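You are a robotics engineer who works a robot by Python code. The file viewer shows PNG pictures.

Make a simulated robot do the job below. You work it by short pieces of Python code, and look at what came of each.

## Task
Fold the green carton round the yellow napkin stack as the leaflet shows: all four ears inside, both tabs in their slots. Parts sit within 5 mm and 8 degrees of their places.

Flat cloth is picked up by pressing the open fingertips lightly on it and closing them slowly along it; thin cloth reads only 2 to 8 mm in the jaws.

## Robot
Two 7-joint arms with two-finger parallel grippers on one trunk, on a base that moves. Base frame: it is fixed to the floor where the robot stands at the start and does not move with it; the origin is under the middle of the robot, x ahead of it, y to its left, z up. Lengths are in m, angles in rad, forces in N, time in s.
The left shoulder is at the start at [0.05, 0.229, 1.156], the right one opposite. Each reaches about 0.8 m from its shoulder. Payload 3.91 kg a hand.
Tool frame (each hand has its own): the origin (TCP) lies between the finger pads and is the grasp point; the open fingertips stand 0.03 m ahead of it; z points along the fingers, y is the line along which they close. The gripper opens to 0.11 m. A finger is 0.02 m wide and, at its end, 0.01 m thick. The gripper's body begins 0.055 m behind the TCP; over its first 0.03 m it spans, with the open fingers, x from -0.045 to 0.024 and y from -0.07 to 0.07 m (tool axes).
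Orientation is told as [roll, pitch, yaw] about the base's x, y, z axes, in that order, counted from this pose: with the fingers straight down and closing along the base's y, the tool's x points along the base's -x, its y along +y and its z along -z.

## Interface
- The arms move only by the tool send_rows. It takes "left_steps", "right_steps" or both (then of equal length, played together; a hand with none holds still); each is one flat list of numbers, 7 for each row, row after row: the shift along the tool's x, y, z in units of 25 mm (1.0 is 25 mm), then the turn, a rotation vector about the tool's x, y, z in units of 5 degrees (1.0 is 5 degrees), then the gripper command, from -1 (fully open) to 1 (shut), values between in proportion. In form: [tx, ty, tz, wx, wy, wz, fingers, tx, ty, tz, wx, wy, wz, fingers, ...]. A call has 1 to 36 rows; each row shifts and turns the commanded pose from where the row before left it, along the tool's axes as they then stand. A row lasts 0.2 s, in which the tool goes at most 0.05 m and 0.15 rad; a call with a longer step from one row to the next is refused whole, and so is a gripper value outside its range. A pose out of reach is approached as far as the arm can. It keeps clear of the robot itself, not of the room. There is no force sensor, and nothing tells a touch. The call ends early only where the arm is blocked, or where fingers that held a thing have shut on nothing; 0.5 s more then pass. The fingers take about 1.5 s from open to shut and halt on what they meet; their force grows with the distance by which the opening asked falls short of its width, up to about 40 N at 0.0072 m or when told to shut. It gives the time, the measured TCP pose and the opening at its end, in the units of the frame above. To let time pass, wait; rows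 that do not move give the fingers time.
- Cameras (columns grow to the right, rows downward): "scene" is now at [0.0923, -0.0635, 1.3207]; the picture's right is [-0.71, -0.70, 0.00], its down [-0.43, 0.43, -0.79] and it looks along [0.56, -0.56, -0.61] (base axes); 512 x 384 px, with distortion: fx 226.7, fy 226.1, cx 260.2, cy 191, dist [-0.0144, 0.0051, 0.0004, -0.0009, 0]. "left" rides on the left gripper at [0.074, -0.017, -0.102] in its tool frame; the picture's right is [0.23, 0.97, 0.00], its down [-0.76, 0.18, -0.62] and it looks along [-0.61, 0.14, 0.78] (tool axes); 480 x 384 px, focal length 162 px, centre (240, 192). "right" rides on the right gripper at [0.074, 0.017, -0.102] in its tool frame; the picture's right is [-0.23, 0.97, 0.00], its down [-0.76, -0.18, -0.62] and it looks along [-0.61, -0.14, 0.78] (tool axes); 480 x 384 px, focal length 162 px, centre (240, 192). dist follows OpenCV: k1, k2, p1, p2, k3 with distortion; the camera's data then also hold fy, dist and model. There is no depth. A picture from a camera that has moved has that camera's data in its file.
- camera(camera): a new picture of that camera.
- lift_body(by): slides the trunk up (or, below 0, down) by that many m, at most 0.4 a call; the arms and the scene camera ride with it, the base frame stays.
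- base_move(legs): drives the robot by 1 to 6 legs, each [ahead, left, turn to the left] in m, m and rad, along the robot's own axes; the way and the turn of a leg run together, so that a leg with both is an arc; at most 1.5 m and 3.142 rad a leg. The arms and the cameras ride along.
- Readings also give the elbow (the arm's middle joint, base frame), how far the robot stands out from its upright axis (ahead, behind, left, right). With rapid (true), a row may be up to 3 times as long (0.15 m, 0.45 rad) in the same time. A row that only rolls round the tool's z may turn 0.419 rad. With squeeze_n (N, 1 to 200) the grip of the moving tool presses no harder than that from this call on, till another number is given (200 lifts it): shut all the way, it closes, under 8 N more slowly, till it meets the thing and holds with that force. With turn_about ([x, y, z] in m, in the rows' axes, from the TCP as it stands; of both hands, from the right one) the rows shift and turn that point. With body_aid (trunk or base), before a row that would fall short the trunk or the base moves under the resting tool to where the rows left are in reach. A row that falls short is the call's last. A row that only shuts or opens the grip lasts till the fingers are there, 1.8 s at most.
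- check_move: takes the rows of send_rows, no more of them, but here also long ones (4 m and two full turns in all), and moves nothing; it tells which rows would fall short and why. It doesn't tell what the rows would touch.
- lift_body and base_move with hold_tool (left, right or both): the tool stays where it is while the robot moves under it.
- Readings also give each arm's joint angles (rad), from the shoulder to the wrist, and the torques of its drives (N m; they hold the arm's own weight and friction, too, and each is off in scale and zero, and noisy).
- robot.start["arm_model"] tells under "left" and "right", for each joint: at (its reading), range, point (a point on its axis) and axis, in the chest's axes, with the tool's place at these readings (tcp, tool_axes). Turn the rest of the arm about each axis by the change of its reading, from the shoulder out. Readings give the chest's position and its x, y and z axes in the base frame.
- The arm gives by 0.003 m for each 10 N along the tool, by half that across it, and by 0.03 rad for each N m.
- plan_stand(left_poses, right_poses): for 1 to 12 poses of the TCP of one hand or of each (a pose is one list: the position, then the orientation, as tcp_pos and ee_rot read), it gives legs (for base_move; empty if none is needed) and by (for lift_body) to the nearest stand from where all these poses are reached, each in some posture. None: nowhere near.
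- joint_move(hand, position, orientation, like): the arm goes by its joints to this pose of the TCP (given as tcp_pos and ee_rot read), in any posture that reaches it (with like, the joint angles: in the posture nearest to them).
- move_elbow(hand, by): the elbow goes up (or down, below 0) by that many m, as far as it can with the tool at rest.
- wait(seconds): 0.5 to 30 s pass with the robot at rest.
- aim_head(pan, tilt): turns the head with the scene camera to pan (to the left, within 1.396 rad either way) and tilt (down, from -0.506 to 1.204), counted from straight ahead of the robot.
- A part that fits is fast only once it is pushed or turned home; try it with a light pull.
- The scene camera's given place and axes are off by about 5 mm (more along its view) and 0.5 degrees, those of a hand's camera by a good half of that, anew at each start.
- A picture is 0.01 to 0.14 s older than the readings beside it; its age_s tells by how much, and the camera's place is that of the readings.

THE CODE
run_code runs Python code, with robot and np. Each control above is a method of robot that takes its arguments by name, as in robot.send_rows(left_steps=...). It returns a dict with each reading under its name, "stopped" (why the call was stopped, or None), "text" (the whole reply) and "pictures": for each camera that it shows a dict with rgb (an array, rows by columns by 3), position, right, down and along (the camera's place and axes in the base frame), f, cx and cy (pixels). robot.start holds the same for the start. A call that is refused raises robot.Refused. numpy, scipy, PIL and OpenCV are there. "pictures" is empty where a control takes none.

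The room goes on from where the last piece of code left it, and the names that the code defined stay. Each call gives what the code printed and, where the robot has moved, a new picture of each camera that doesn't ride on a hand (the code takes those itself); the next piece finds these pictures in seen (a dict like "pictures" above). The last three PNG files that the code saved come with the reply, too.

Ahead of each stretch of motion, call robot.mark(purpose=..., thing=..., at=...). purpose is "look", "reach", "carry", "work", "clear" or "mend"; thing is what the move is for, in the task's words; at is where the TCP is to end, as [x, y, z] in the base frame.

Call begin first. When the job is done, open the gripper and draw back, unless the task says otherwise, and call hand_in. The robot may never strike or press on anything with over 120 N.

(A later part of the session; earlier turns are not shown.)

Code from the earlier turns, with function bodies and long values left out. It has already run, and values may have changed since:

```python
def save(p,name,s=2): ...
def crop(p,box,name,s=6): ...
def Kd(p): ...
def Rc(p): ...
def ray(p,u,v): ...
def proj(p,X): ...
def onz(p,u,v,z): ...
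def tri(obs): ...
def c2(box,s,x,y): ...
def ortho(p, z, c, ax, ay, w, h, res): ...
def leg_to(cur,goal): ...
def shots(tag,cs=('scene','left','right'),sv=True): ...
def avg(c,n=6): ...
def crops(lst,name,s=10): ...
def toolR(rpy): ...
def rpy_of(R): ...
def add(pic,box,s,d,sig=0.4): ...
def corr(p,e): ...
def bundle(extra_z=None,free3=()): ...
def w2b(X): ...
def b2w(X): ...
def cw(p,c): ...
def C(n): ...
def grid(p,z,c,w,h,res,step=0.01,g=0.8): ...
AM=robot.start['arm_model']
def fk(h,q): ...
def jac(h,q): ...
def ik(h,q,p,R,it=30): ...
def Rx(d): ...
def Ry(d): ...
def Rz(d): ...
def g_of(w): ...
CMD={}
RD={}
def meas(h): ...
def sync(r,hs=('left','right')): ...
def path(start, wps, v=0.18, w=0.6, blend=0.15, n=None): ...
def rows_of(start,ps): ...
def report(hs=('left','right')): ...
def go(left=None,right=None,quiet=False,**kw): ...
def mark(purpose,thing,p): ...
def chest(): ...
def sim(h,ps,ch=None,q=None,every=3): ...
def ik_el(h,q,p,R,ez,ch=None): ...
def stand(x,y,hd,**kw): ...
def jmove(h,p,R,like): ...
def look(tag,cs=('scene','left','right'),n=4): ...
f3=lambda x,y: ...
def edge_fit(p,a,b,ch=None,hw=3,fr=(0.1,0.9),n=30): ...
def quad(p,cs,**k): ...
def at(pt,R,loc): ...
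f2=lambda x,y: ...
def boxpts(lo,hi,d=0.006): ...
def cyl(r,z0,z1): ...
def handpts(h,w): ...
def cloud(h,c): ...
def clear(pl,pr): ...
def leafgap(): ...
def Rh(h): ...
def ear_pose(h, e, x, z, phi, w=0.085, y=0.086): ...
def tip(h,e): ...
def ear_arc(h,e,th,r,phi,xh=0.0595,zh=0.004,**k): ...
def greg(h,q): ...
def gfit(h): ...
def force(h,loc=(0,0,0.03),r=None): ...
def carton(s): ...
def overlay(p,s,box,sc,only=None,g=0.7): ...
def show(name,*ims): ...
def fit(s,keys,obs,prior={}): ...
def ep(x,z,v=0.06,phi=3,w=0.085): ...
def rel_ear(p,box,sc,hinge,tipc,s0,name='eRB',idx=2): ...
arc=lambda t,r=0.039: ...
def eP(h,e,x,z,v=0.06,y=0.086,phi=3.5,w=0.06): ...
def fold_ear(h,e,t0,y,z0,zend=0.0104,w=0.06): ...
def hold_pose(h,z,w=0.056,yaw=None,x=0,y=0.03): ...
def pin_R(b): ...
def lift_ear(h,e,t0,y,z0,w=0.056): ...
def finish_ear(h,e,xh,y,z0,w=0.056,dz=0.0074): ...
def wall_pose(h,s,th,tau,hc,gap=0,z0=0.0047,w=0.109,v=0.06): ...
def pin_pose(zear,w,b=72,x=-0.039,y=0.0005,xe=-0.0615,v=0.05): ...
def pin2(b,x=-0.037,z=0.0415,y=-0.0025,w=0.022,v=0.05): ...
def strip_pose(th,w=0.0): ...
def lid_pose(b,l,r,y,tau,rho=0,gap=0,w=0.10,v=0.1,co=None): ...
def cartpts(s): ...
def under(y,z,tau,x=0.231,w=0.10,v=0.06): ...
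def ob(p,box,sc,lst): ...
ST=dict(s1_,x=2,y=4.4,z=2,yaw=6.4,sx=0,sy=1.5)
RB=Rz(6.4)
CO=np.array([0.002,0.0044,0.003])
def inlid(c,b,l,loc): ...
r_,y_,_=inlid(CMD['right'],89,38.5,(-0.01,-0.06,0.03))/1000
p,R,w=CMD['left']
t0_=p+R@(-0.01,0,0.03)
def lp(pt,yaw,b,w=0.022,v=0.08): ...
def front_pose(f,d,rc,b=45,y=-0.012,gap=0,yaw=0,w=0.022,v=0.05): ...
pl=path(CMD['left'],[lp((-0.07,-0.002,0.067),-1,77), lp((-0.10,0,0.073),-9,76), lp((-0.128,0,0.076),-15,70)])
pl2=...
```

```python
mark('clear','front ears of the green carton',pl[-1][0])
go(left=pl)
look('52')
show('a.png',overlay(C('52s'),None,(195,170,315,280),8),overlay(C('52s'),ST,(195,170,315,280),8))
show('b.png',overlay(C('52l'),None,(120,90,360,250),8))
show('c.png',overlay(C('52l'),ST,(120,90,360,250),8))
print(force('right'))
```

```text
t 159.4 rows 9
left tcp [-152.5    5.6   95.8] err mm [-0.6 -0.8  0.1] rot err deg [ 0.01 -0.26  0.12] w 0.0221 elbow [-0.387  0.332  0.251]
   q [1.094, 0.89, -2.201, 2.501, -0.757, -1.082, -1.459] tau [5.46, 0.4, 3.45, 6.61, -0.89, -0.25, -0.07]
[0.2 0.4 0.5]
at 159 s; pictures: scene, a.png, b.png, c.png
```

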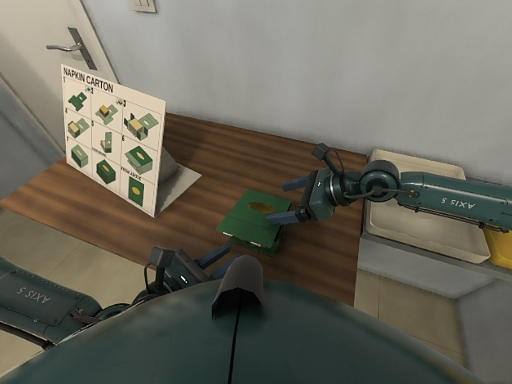

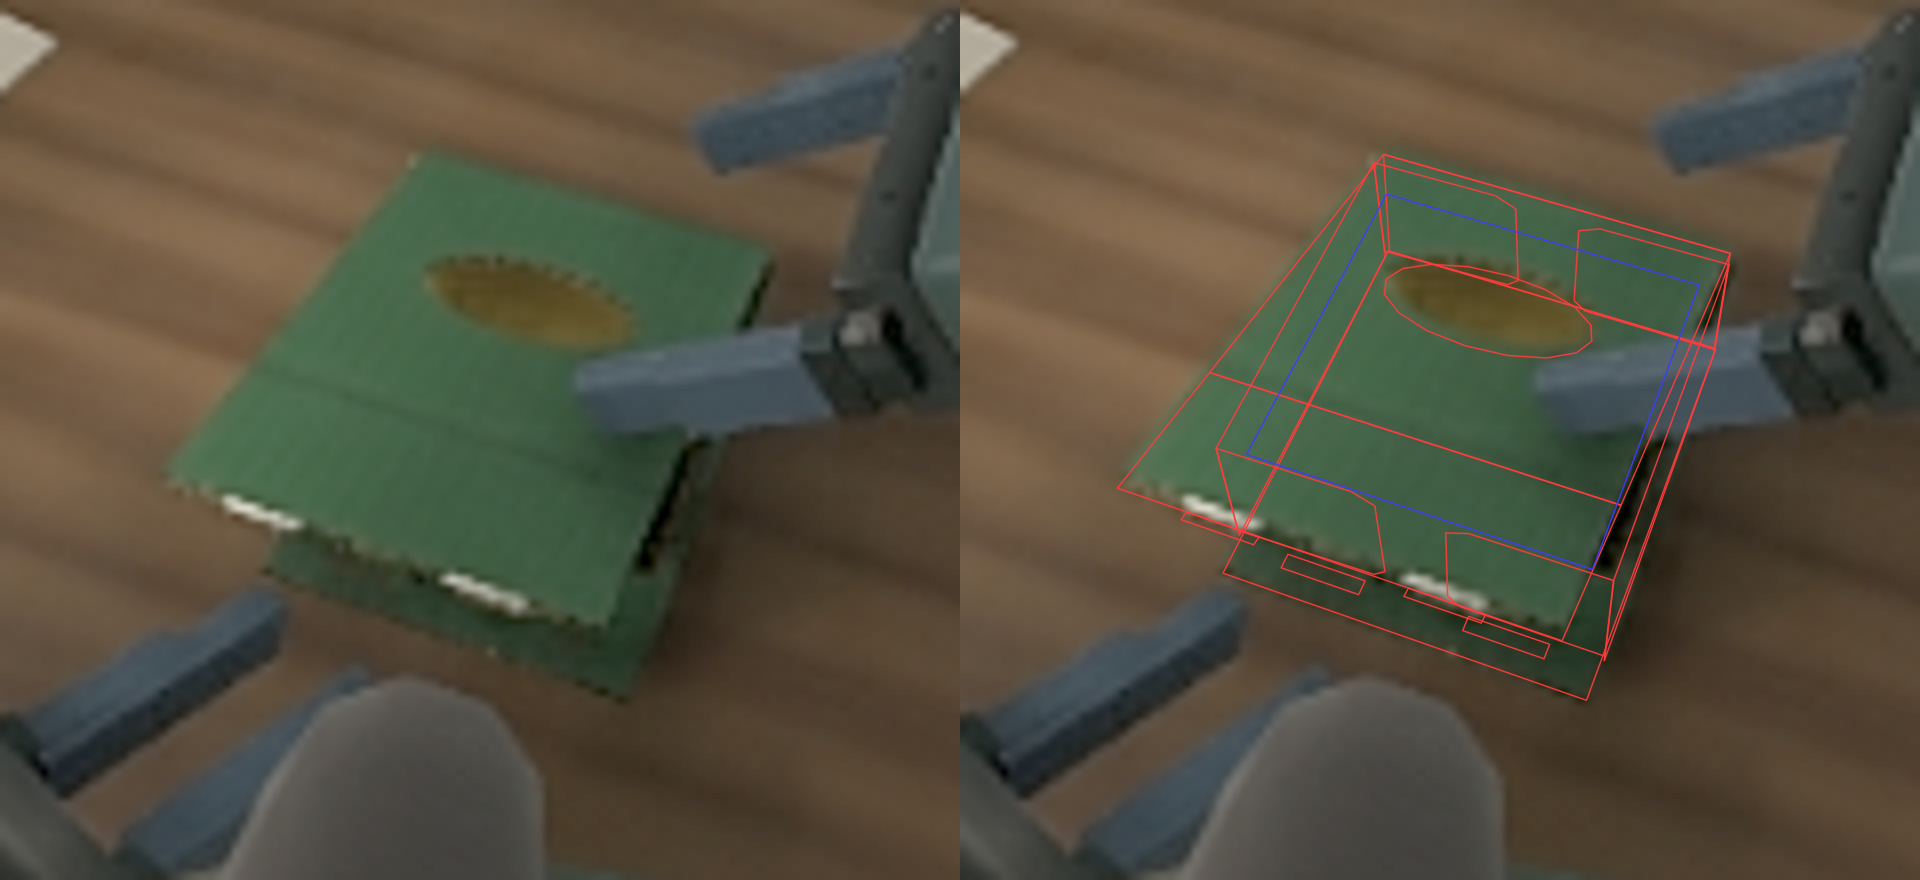

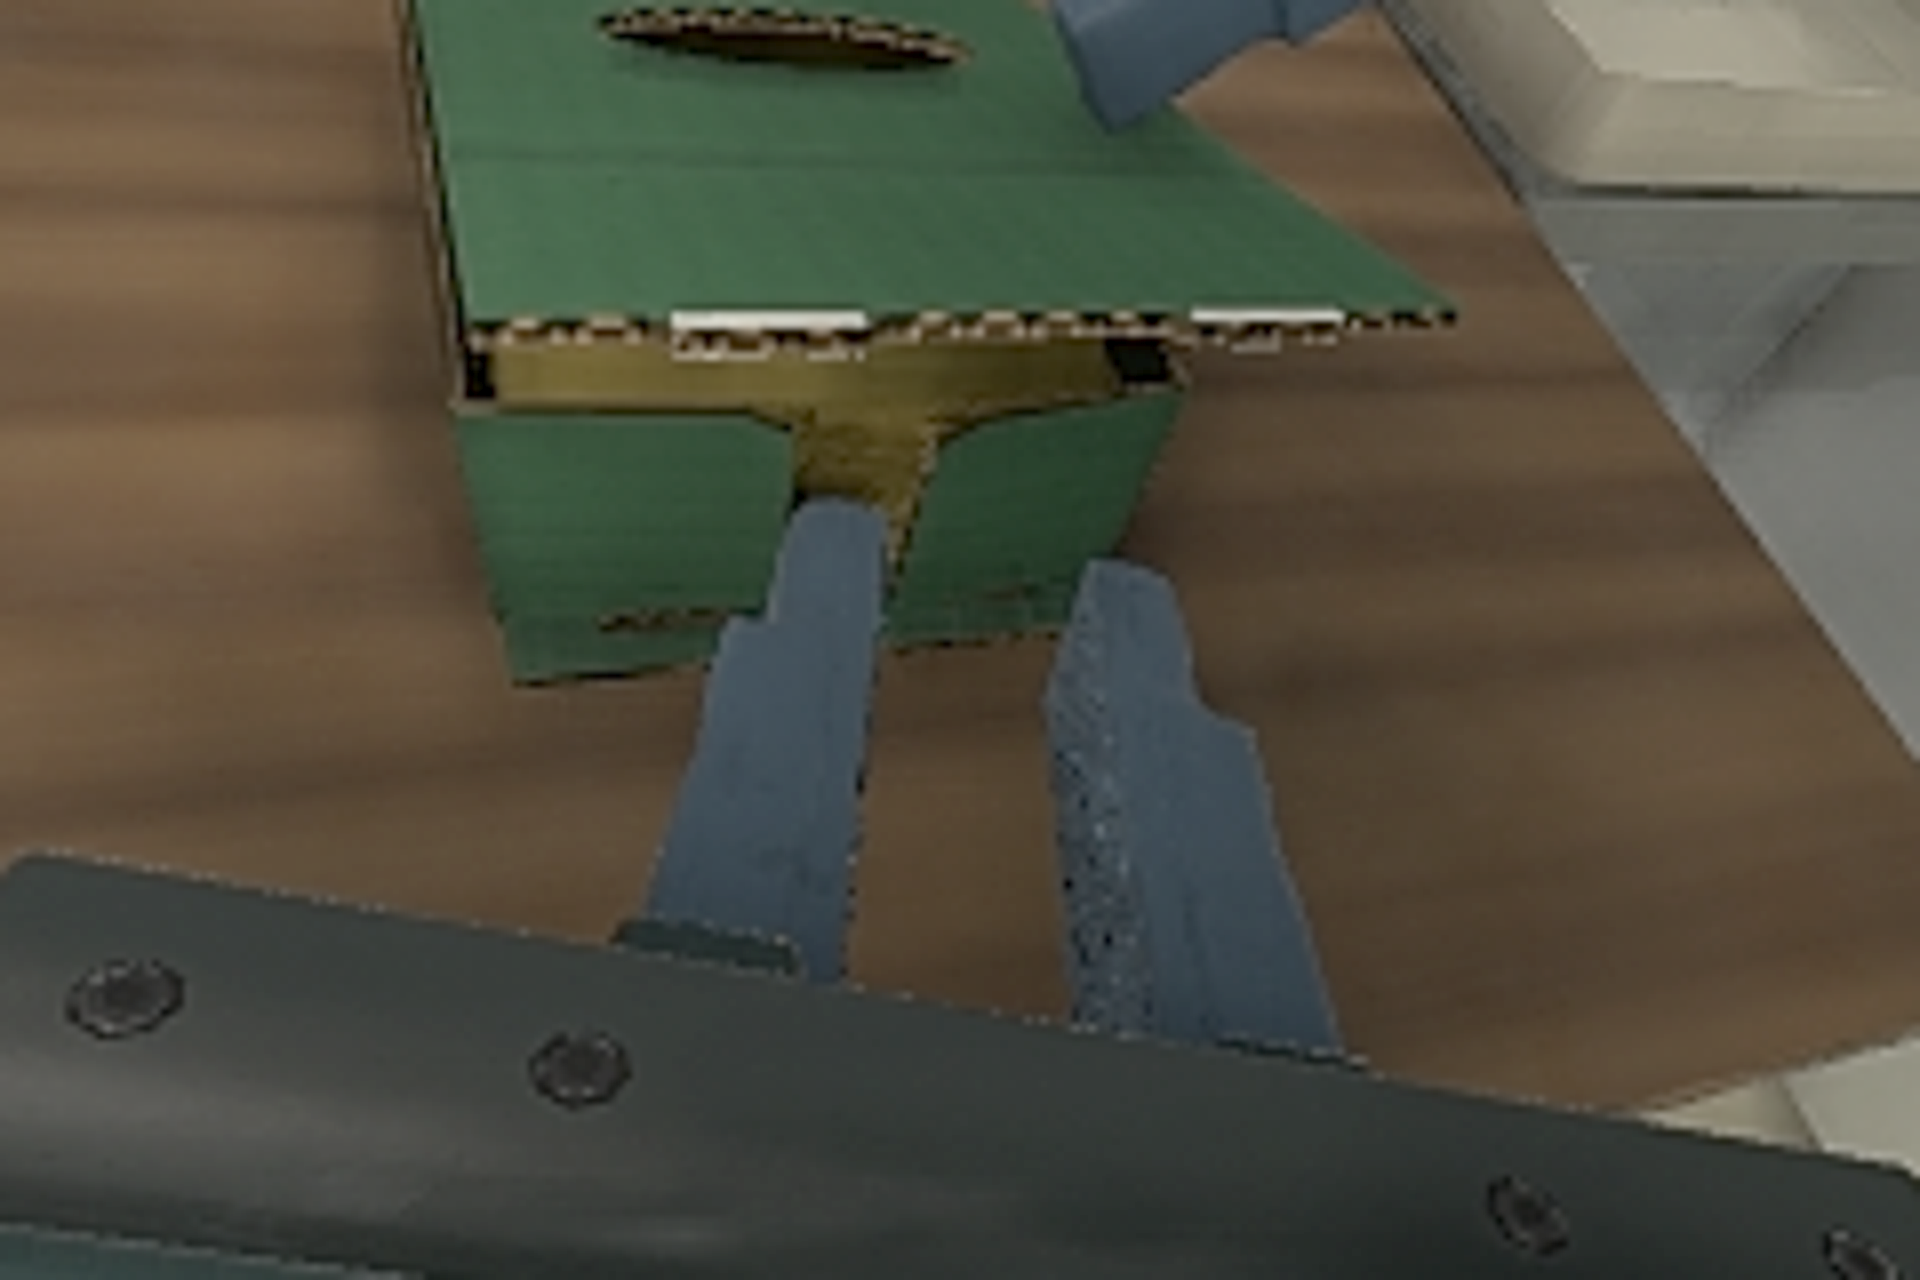

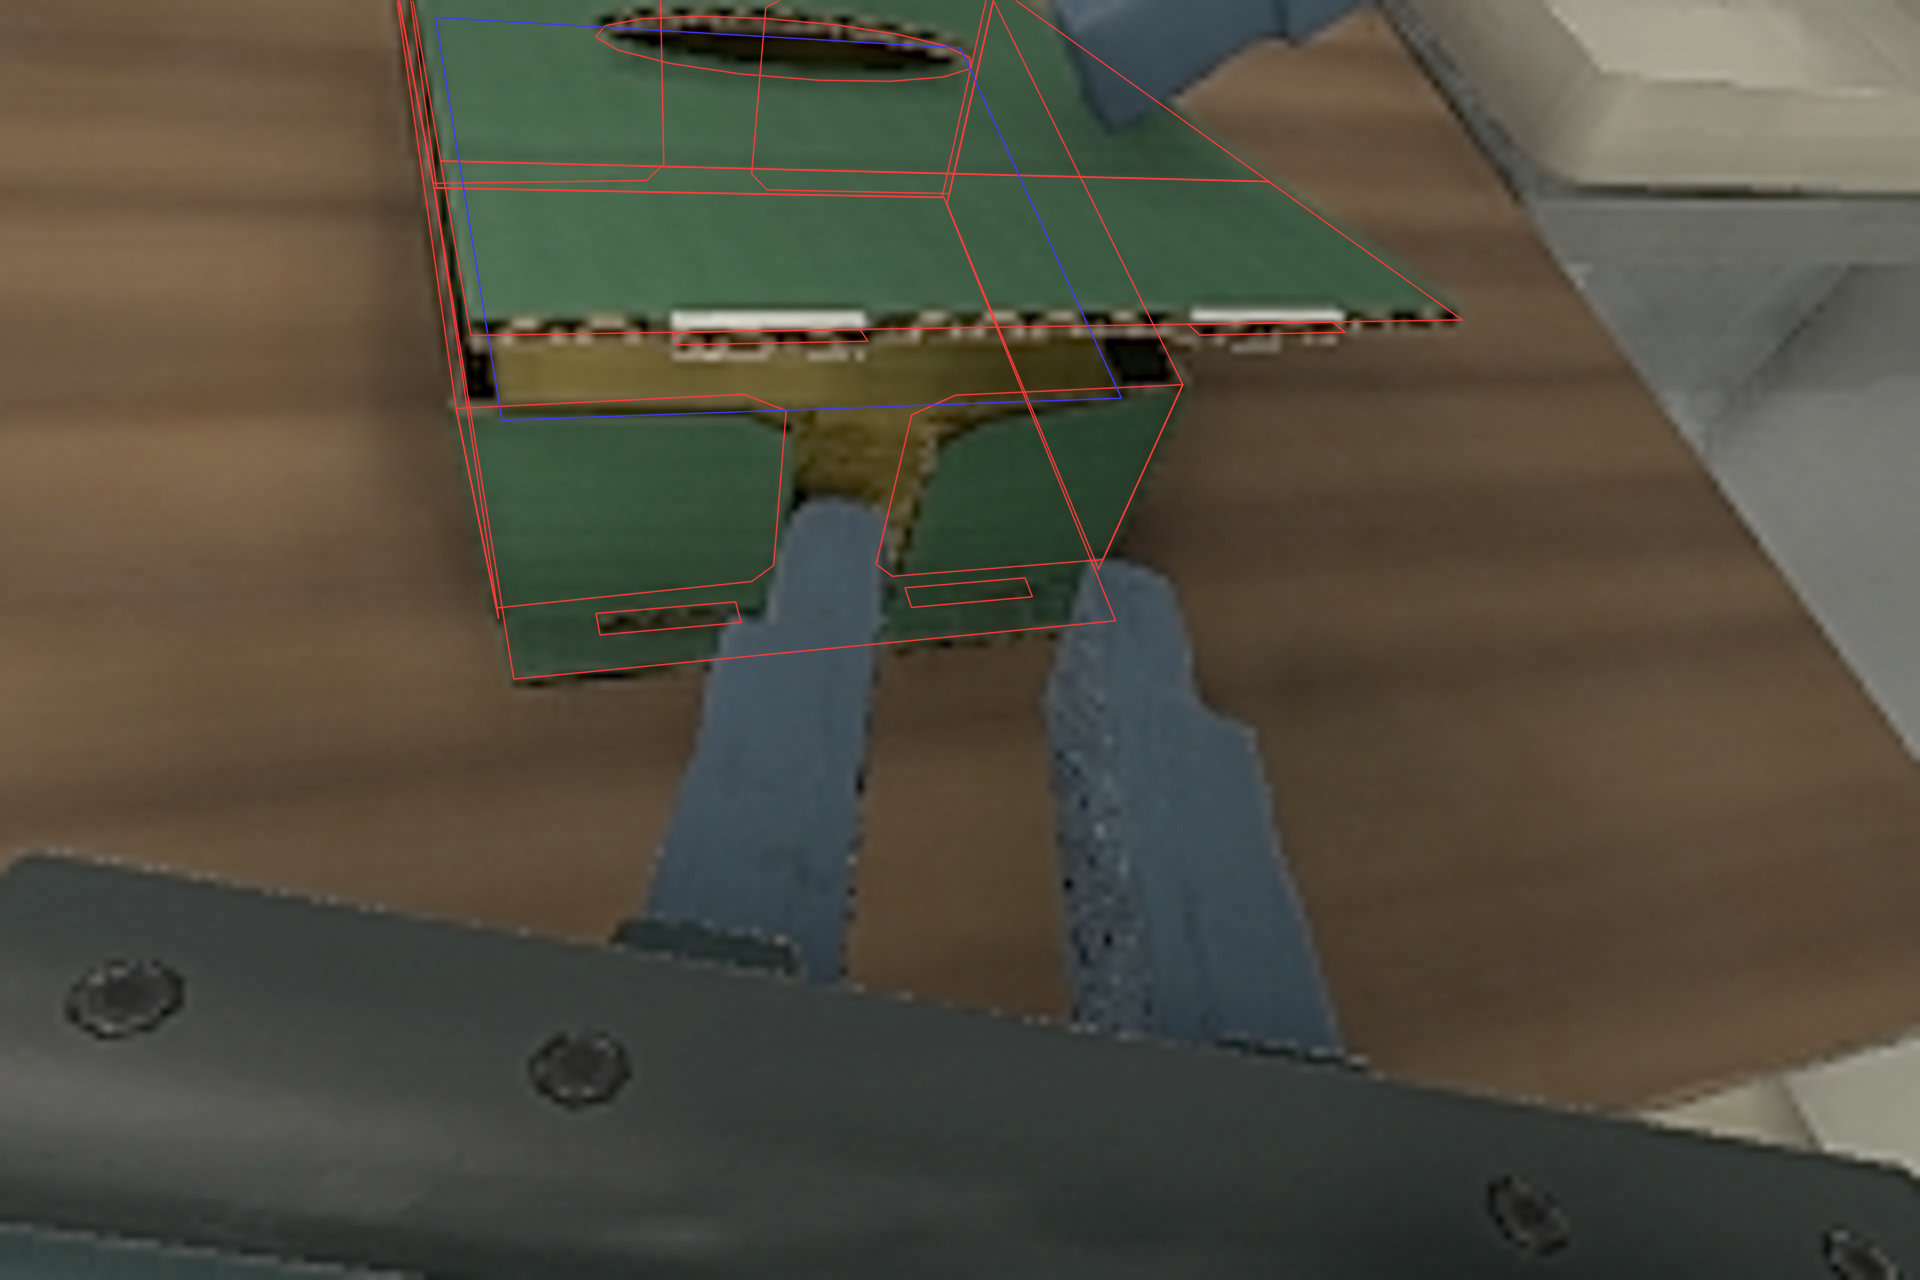

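```python
def cf(X): return (np.array(X)-CO)@RB
def fingers(h,c):
    p,R,w=c[:3]
    for sg in(-1,1):
        pts=np.array([(x,sg*(w/2+t),0.03) for x in(-.01,.01) for t in(0,.01)]);print(' finger',sg,(cf(pts@R.T+p)*1000).round(1).tolist())
print('now');fingers('right',(*meas('right'),RD['right_width']));fingers('right',CMD['right'])
for rho in (7,9,11):
    A=lid_pose(90,88,r_,y_,54,rho,w=0.11);print(rho);fingers('right',A)
def fp(f,d,re=0.046,b=50,y=0.0,gap=0,w=0.088,v=0.05,yaw=0):
    rc=re-0.01*np.cos(np.radians(b-f)) if f<b else re-0.02+0.01*np.cos(np.radians(f-b))
    return front_pose(f,d,rc,b=b,y=y,gap=gap,w=w,v=v,yaw=yaw)
for b in (44,47,50,53):
  for y,w in((0,0.088),(-0.006,0.078),(-0.012,0.066)):
    pl=path(CMD['left'],[fp(0,0.004,b=b,y=y,w=w,gap=0.003,v=0.08)]+[fp(f,-0.002,b=b,y=y,w=w) for f in (0,15,30,45,55)]+[fp(65,0.002,b=b,y=y,w=w),fp(75,0.005,b=b,y=y,w=w),fp(90,0.004,b=b,y=y,w=w,gap=-0.006)])
    print(b,y,len(pl),robot.check_move(left_steps=rows_of(CMD['left'],pl))['text'][:260])
```

```text
now
 finger -1 [[-32.8, -38.7, 85.9], [-42.7, -38.7, 86.7], [-31.4, -26.9, 102.0], [-41.4, -26.9, 102.8]]
 finger 1 [[65.6, -38.7, 77.6], [75.5, -38.8, 76.7], [66.9, -26.9, 93.7], [76.9, -27.0, 92.8]]
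 finger -1 [[-33.7, -39.2, 84.4], [-43.6, -39.2, 85.2], [-32.3, -27.4, 100.5], [-42.2, -27.4, 101.4]]
 finger 1 [[65.9, -39.2, 75.7], [75.9, -39.2, 74.8], [67.3, -27.4, 91.8], [77.3, -27.4, 90.9]]
7
 finger -1 [[-38.2, -39.2, 57.5], [-48.1, -39.2, 58.7], [-36.2, -27.4, 73.6], [-46.2, -27.4, 74.8]]
 finger 1 [[71.0, -39.2, 44.1], [80.9, -39.2, 42.9], [72.9, -27.4, 60.2], [82.9, -27.4, 58.9]]
9
 finger -1 [[-38.2, -39.2, 57.5], [-48.1, -39.2, 59.1], [-35.7, -27.4, 73.5], [-45.6, -27.4, 75.0]]
 finger 1 [[70.4, -39.2, 40.3], [80.3, -39.2, 38.7], [72.9, -27.4, 56.3], [82.8, -27.4, 54.7]]
11
 finger -1 [[-38.3, -39.2, 57.5], [-48.1, -39.2, 59.4], [-35.2, -27.4, 73.4], [-45.0, -27.4, 75.3]]
 finger 1 [[69.7, -39.2, 36.5], [79.5, -39.2, 34.6], [72.8, -27.4, 52.4], [82.6, -27.4, 50.5]]
44 0 15 left hand would fall short: row 3, 4, 5, 6 (row 3: joint 4 at its end (1 is at the shoulder); short by 0.006 m and 0.105 rad; another posture of the arm reaches the last pose; with body_aid the robot looks for a place from which the rows are in reach)
44 -0.006 15 left hand would fall short: row 3, 4, 5, 6 (row 3: joint 4 at its end (1 is at the shoulder); short by 0.006 m and 0.105 rad; another posture of the arm reaches the last pose; with body_aid the robot looks for a place from which the rows are in reach)
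44 -0.012 15 left hand would fall short: row 3, 4, 5, 6 (row 3: joint 4 at its end (1 is at the shoulder); short by 0.007 m and 0.105 rad; another posture of the arm reaches the last pose; with body_aid the robot looks for a place from which the rows are in reach)
47 0 15 left hand would fall short: row 3, 4, 5 (row 3: joint 4 at its end (1 is at the shoulder); short by 0.006 m and 0.105 rad; another posture of the arm reaches the last pose; with body_aid the robot looks for a place from which the rows are in reach)
47 -0.006 15 left hand would fall short: row 3, 4, 5 (row 3: joint 4 at its end (1 is at the shoulder); short by 0.007 m and 0.105 rad; another posture of the arm reaches the last pose; with body_aid the robot looks for a place from which the rows are in reach)
47 -0.012 15 left hand would fall short: row 3, 4, 5 (row 3: joint 4 at its end (1 is at the shoulder); short by 0.007 m and 0.105 rad; another posture of the arm reaches the last pose; with body_aid the robot looks for a place from which the rows are in reach)
50 0 15 left hand would fall short: row 3, 4 (row 3: joint 4 at its end (1 is at the shoulder); short by 0.005 m and 0.087 rad; another posture of the arm reaches the last pose; with body_aid the robot looks for a place from which the rows are in reach)
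50 -0.006 15 left hand would fall short: row 3, 4, 6 (row 3: joint 4 at its end (1 is at the shoulder); short by 0.006 m and 0.087 rad; another posture of the arm reaches the last pose; with body_aid the robot looks for a place from which the rows are in reach)
50 -0.012 15 left hand would fall short: row 3, 4, 6 (row 3: joint 4 at its end (1 is at the shoulder); short by 0.007 m and 0.087 rad; another posture of the arm reaches the last pose; with body_aid the robot looks for a place from which the rows are in reach)
53 0 15 left hand would fall short: row 5, 6 (row 5: the arm would meet the robot's body; short by 0.003 m and 0.052 rad; another posture of the arm reaches the last pose; with body_aid the robot looks for a place from which the rows are in reach)
53 -0.006 15 left hand would fall short: row 3, 5, 6 (row 3: joint 4 at its end (1 is at the shoulder); short by 0.003 m and 0.052 rad; another posture of the arm reaches the last pose; with body_aid the robot looks for a place from which the rows are in reach)
53 -0.012 15 left hand would fall short: row 4, 5, 6 (row 4: the arm would meet the robot's body; short by 0.004 m and 0.052 rad; another posture of the arm reaches the last pose; with body_aid the robot looks for a place from which the rows are in reach)
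at 159 s; pictures: scene
```

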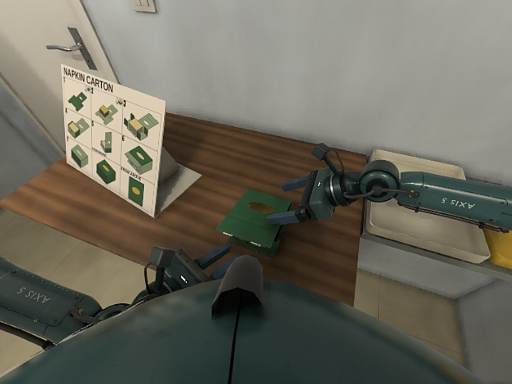

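```python
for b in (48,50,51):
  for re in(0.046,0.044):
   for yaw in (0,-2):
    y=0;w=0.088
    pl=path(CMD['left'],[fp(0,0.004,re=0.047,b=61,y=y,w=0.06,gap=0.01,yaw=-14,v=0.08),fp(0,0.004,re=re,b=b,y=y,w=w,gap=0.003,v=0.08,yaw=yaw)]+[fp(f,-0.002,re=re,b=b,y=y,w=w,yaw=yaw*(f<10)) for f in (0,15,30,45,55)]+[fp(65,0.002,re=re,b=b,y=y,w=w),fp(75,0.005,re=re,b=b,y=y,w=w),fp(90,0.004,re=re,b=b,y=y,w=w,gap=-0.006)])
    print(b,re,yaw,len(pl),robot.check_move(left_steps=rows_of(CMD['left'],pl))['text'][:200])
q=sim('left',pl,every=2)
```

```text
48 0.046 0 16 every row is in reach
48 0.046 -2 16 every row is in reach
48 0.044 0 16 every row is in reach
48 0.044 -2 15 every row is in reach
50 0.046 0 16 every row is in reach
50 0.046 -2 16 every row is in reach
50 0.044 0 16 every row is in reach
50 0.044 -2 15 every row is in reach
51 0.046 0 16 every row is in reach
51 0.046 -2 16 every row is in reach
51 0.044 0 16 every row is in reach
51 0.044 -2 15 every row is in reach
0 [-0.151  0.006  0.096] q [ 1.1   0.88 -2.19  2.5  -0.73 -1.08 -1.47] e 0.0000 elb [-0.384  0.331  0.253] wr [-0.323  0.051  0.162]
2 [-0.139  0.     0.095] q [ 1.11  0.78 -2.13  2.51 -0.51 -1.22 -1.53] e 0.0000 elb [-0.354  0.321  0.246] wr [-0.308  0.032  0.176]
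4 [-0.127 -0.006  0.093] q [ 1.11  0.63 -2.01  2.5  -0.22 -1.45 -1.55] e 0.0000 elb [-0.314  0.299  0.234] wr [-0.286  0.002  0.196]
6 [-0.122 -0.009  0.084] q [ 1.07  0.53 -1.92  2.46 -0.06 -1.6  -1.53] e 0.0000 elb [-0.292  0.279  0.22 ] wr [-0.27  -0.02   0.203]
8 [-0.119 -0.009  0.065] q [ 1.04  0.51 -1.94  2.4  -0.09 -1.6  -1.5 ] e 0.0000 elb [-0.293  0.273  0.21 ] wr [-0.266 -0.025  0.185]
10 [-0.109 -0.008  0.05 ] q [ 1.03  0.51 -1.95  2.34 -0.1  -1.55 -1.49] e 0.0000 elb [-0.293  0.271  0.207] wr [-0.256 -0.024  0.169]
12 [-0.092 -0.006  0.047] q [ 1.04  0.5  -1.92  2.29 -0.07 -1.5  -1.5 ] e 0.0000 elb [-0.288  0.271  0.21 ] wr [-0.239 -0.023  0.166]
14 [-0.087 -0.006  0.046] q [ 1.05  0.5  -1.92  2.28 -0.06 -1.49 -1.5 ] e 0.0000 elb [-0.287  0.27   0.211] wr [-0.234 -0.022  0.166]
at 159 s; pictures: scene
```

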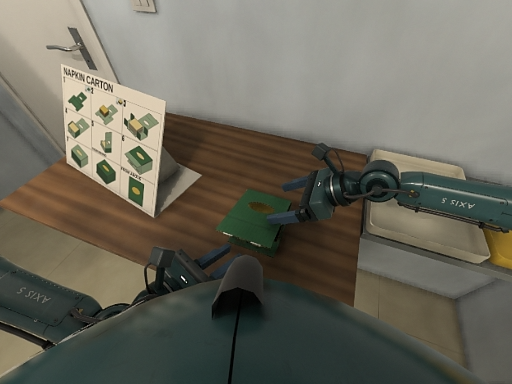

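```python
pr=path(CMD['right'],[lid_pose(90.3,79,r_,y_,54,6,w=0.11,v=0.03),lid_pose(90,84,r_,y_,54,7.5,w=0.11,v=0.03),lid_pose(90,88,r_,y_,54,9,w=0.11,v=0.03)])
pl=[CMD['left']]*5+path(CMD['left'],[fp(0,0.004,re=0.047,b=61,w=0.06,gap=0.011,yaw=-14,v=0.08),fp(0,0.004,re=0.045,b=50,gap=0.005,v=0.08)])
n=max(len(pl),len(pr))
for i in range(n):
    a=pr[min(i,len(pr)-1)];b=pl[min(i,len(pl)-1)]
    far=cf(a[0]+a[1]@[-.01,a[2]/2,.03]);near=cf(a[0]+a[1]@[-.01,-a[2]/2,.03])
    zend=0.054+(near[2]-0.054)*0.18/0.10
    L=[cf(b[0]+b[1]@[-.01,s*(b[2]/2+.01),.03]) for s in(1,-1)]
    print(i,'far',(far*1000).round(1),'near',(near*1000).round(1),'wall end z',round(zend*1000,1),'left tips',(np.array(L)*1000).round().tolist())
clear(pl,pr)
```

```text
0 far [ 66.2 -39.2  75.2] near [-33.8 -39.2  84. ] wall end z 108.0 left tips [[-137.0, -9.0, 73.0], [-122.0, 30.0, 73.0]]
1 far [ 67.6 -39.2  72.5] near [-34.3 -39.2  81.9] wall end z 104.2 left tips [[-137.0, -9.0, 73.0], [-122.0, 30.0, 73.0]]
2 far [ 70.  -39.2  67.5] near [-35.2 -39.2  77.8] wall end z 96.9 left tips [[-137.0, -9.0, 73.0], [-122.0, 30.0, 73.0]]
3 far [ 72.  -39.2  61.4] near [-36.2 -39.2  73.1] wall end z 88.4 left tips [[-137.0, -9.0, 73.0], [-122.0, 30.0, 73.0]]
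4 far [ 72.1 -39.2  55.2] near [-37.  -39.2  68.4] wall end z 79.9 left tips [[-137.0, -9.0, 73.0], [-122.0, 30.0, 73.0]]
5 far [ 71.4 -39.2  48.9] near [-37.6 -39.2  63.7] wall end z 71.5 left tips [[-137.0, -10.0, 73.0], [-121.0, 30.0, 73.0]]
6 far [ 70.8 -39.2  43.6] near [-38.  -39.2  59.9] wall end z 64.6 left tips [[-135.0, -14.0, 72.0], [-118.0, 31.0, 72.0]]
7 far [ 70.5 -39.2  40.8] near [-38.2 -39.2  57.9] wall end z 60.9 left tips [[-130.0, -23.0, 71.0], [-111.0, 34.0, 71.0]]
8 far [ 70.4 -39.2  40.3] near [-38.2 -39.2  57.5] wall end z 60.3 left tips [[-124.0, -32.0, 70.0], [-105.0, 38.0, 69.0]]
9 far [ 70.4 -39.2  40.3] near [-38.2 -39.2  57.5] wall end z 60.3 left tips [[-119.0, -40.0, 68.0], [-103.0, 43.0, 67.0]]
10 far [ 70.4 -39.2  40.3] near [-38.2 -39.2  57.5] wall end z 60.3 left tips [[-115.0, -47.0, 66.0], [-104.0, 48.0, 65.0]]
11 far [ 70.4 -39.2  40.3] near [-38.2 -39.2  57.5] wall end z 60.3 left tips [[-111.0, -51.0, 64.0], [-107.0, 52.0, 64.0]]
12 far [ 70.4 -39.2  40.3] near [-38.2 -39.2  57.5] wall end z 60.3 left tips [[-109.0, -54.0, 63.0], [-109.0, 54.0, 63.0]]
13 far [ 70.4 -39.2  40.3] near [-38.2 -39.2  57.5] wall end z 60.3 left tips [[-109.0, -54.0, 63.0], [-109.0, 54.0, 63.0]]
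hand-hand mm [89 89 87 86 86 86 82 76 67 60 53 48 45 45] left-leaflet 0.219 lowest 0.066 0.0417
every row is in reach
at 159 s; pictures: scene
```

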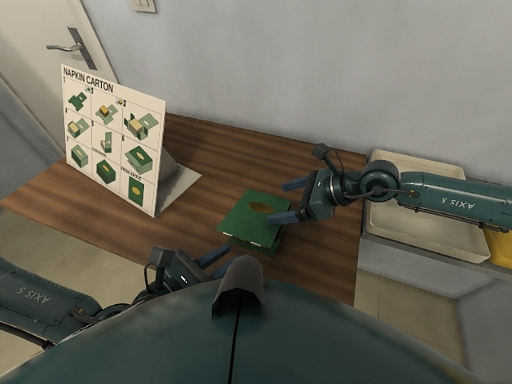

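```python
pl=[CMD['left']]*6+path(CMD['left'],[fp(0,0.004,re=0.047,b=61,w=0.06,gap=0.012,yaw=-14,v=0.08),fp(0,0.004,re=0.045,b=50,gap=0.007,v=0.08)])
clear(pl,pr)
mark('work','lid of the green carton',pr[-1][0])
go(left=pl,right=pr)
ST['l']=88
look('53')
show('a.png',overlay(C('53s'),None,(195,170,315,280),8),overlay(C('53s'),ST,(195,170,315,280),8))
show('b.png',overlay(C('53l'),None,(100,60,400,280),3),overlay(C('53l'),ST,(100,60,400,280),3))
show('c.png',overlay(C('53r'),ST,(90,70,390,250),6))
print(force('right'),force('left'))
```

```text
hand-hand mm [89 89 87 86 86 86 86 83 76 67 60 53 48 46 45] left-leaflet 0.219 lowest 0.068 0.0417
every row is in reach
t 162.7 rows 15
left tcp [-123.8   -9.6   95.2] err mm [-1.   0.   0.3] rot err deg [0.03 0.04 0.03] w 0.0875 elbow [-0.288  0.278  0.22 ]
   q [1.072, 0.511, -1.869, 2.484, 0.009, -1.674, -1.532] tau [7.17, -0.8, 4.4, 4.95, -0.71, -0.15, -0.06]
right tcp [ 26.9 -50.   78. ] err mm [-1.5  0.6  0.7] rot err deg [0.13 0.01 0.22] w 0.1086 elbow [ 0.032 -0.491  0.262]
   q [1.07, 0.913, -1.524, 1.927, -1.475, 0.473, -0.435] tau [10.16, 2.19, 5.53, 2.67, 0.07, -0.34, -0.05]
[-0.2  0.1  1. ] [ 0.1 -0.4 -0. ]
at 163 s; pictures: scene, a.png, b.png, c.png
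```

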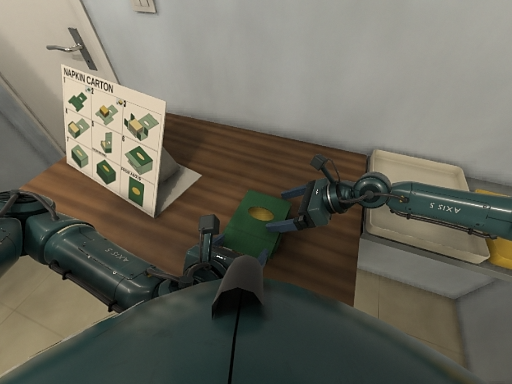

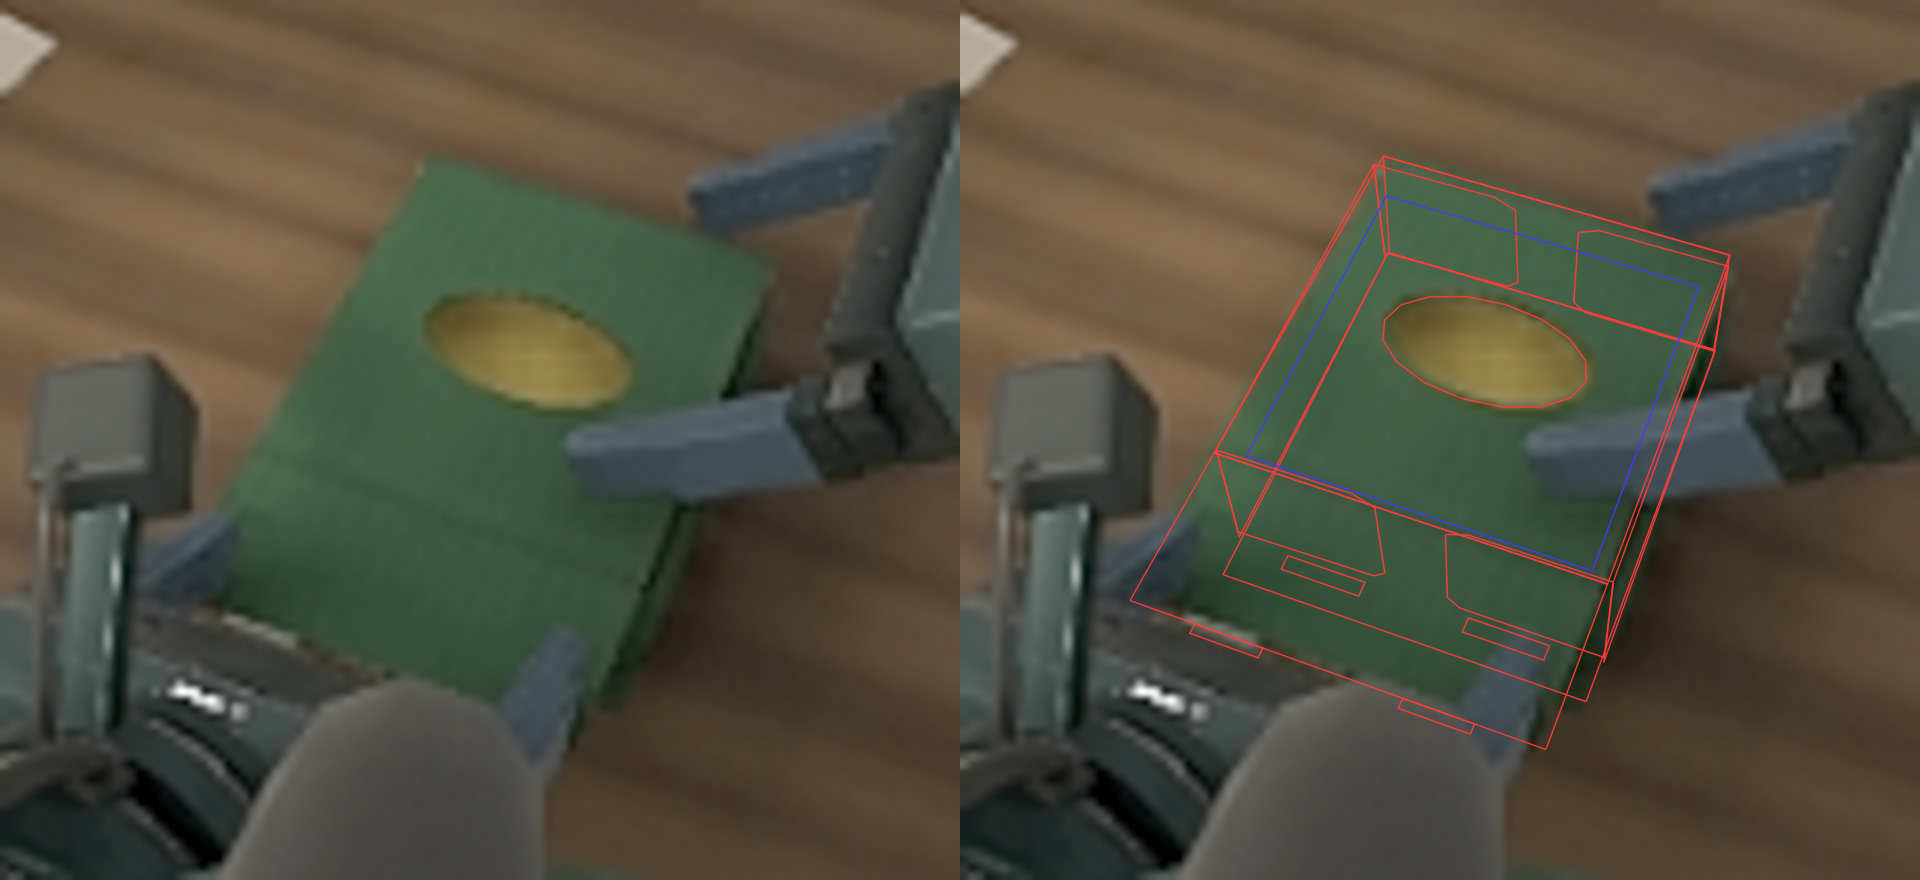

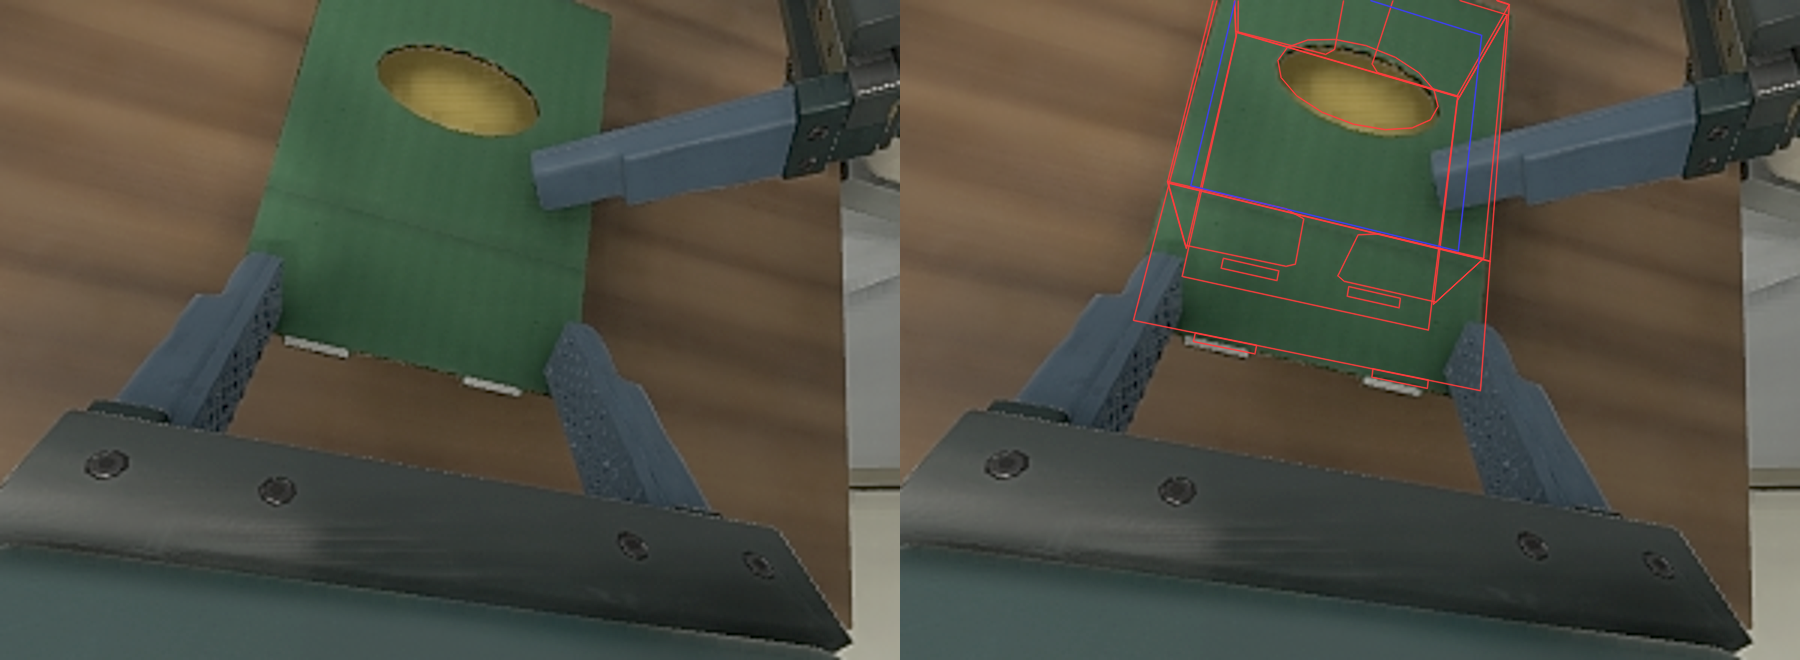

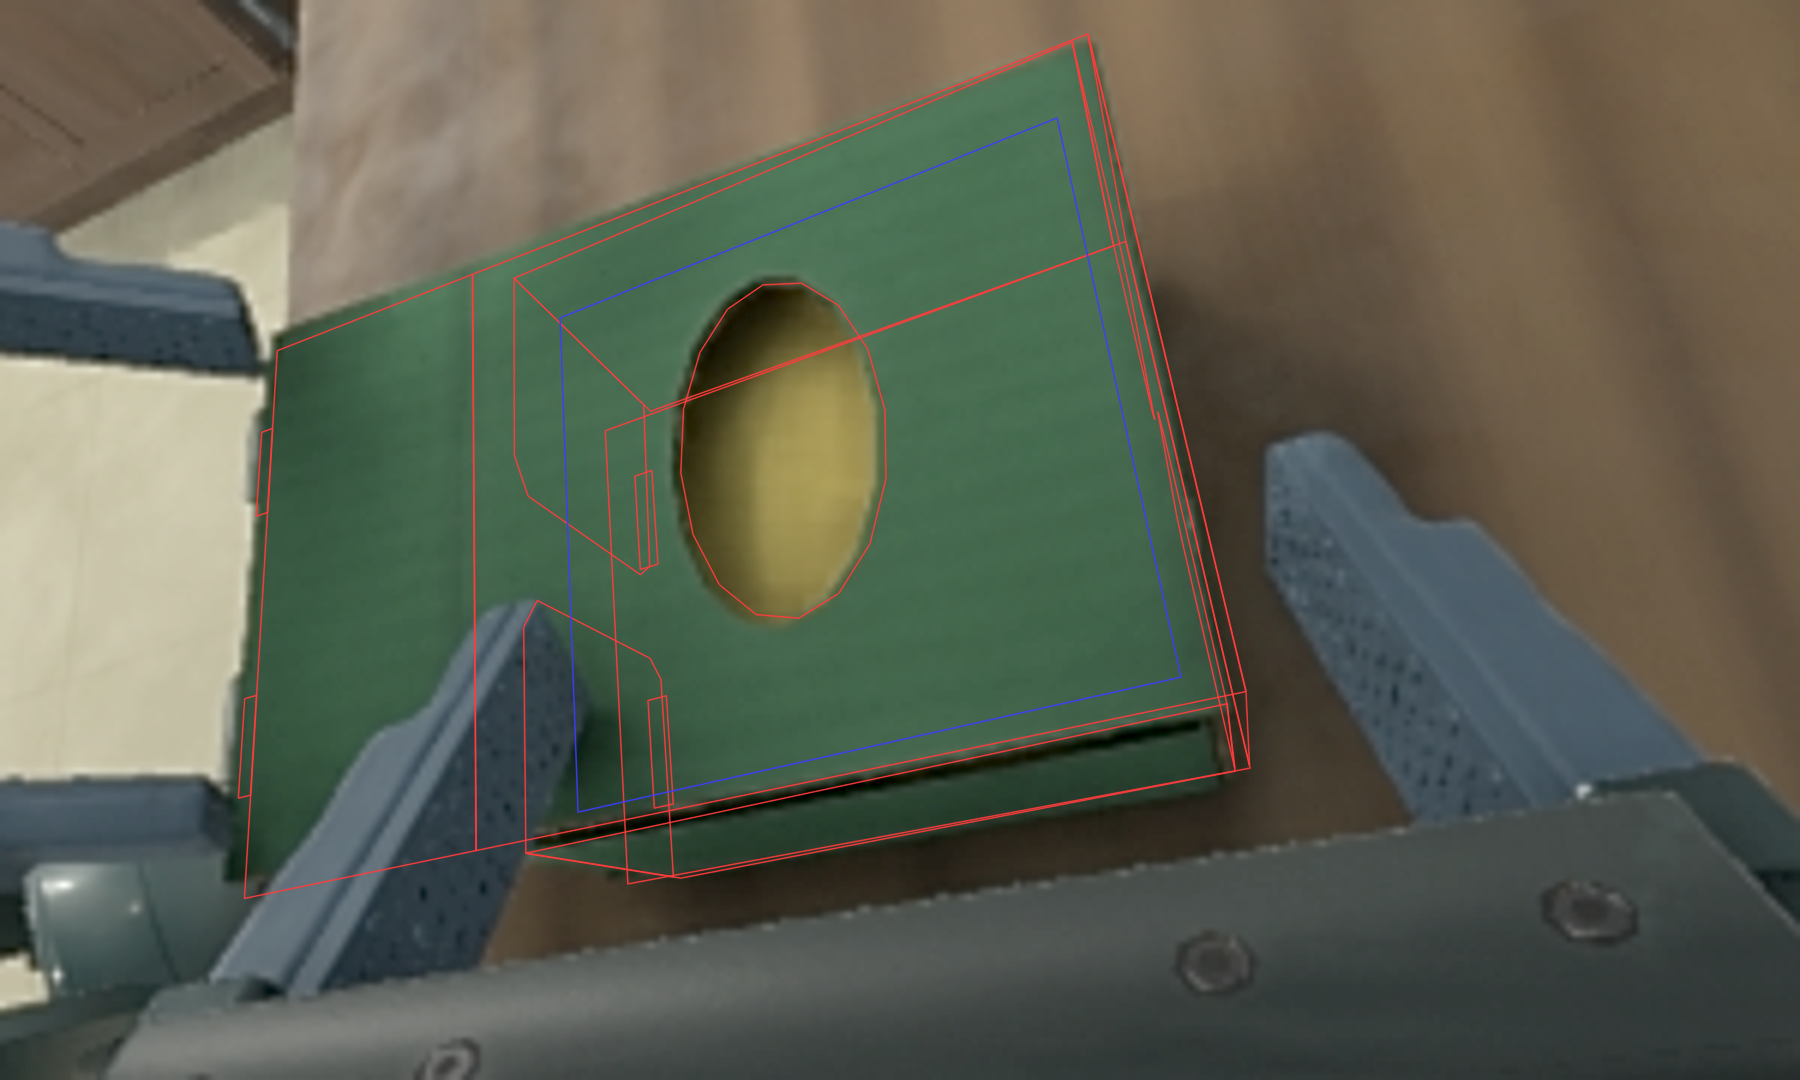

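```python
show('a.png',overlay(C('53l'),None,(150,30,330,210),7))
show('b.png',overlay(C('53r'),None,(110,60,330,240),7))
show('c.png',grid(C('53l'),0.060,(-0.02,0.0),0.18,0.24,0.00025),grid(C('53r'),0.060,(-0.02,0.0),0.18,0.24,0.00025))
```

```text
at 163 s; pictures: a.png, b.png, c.png
```

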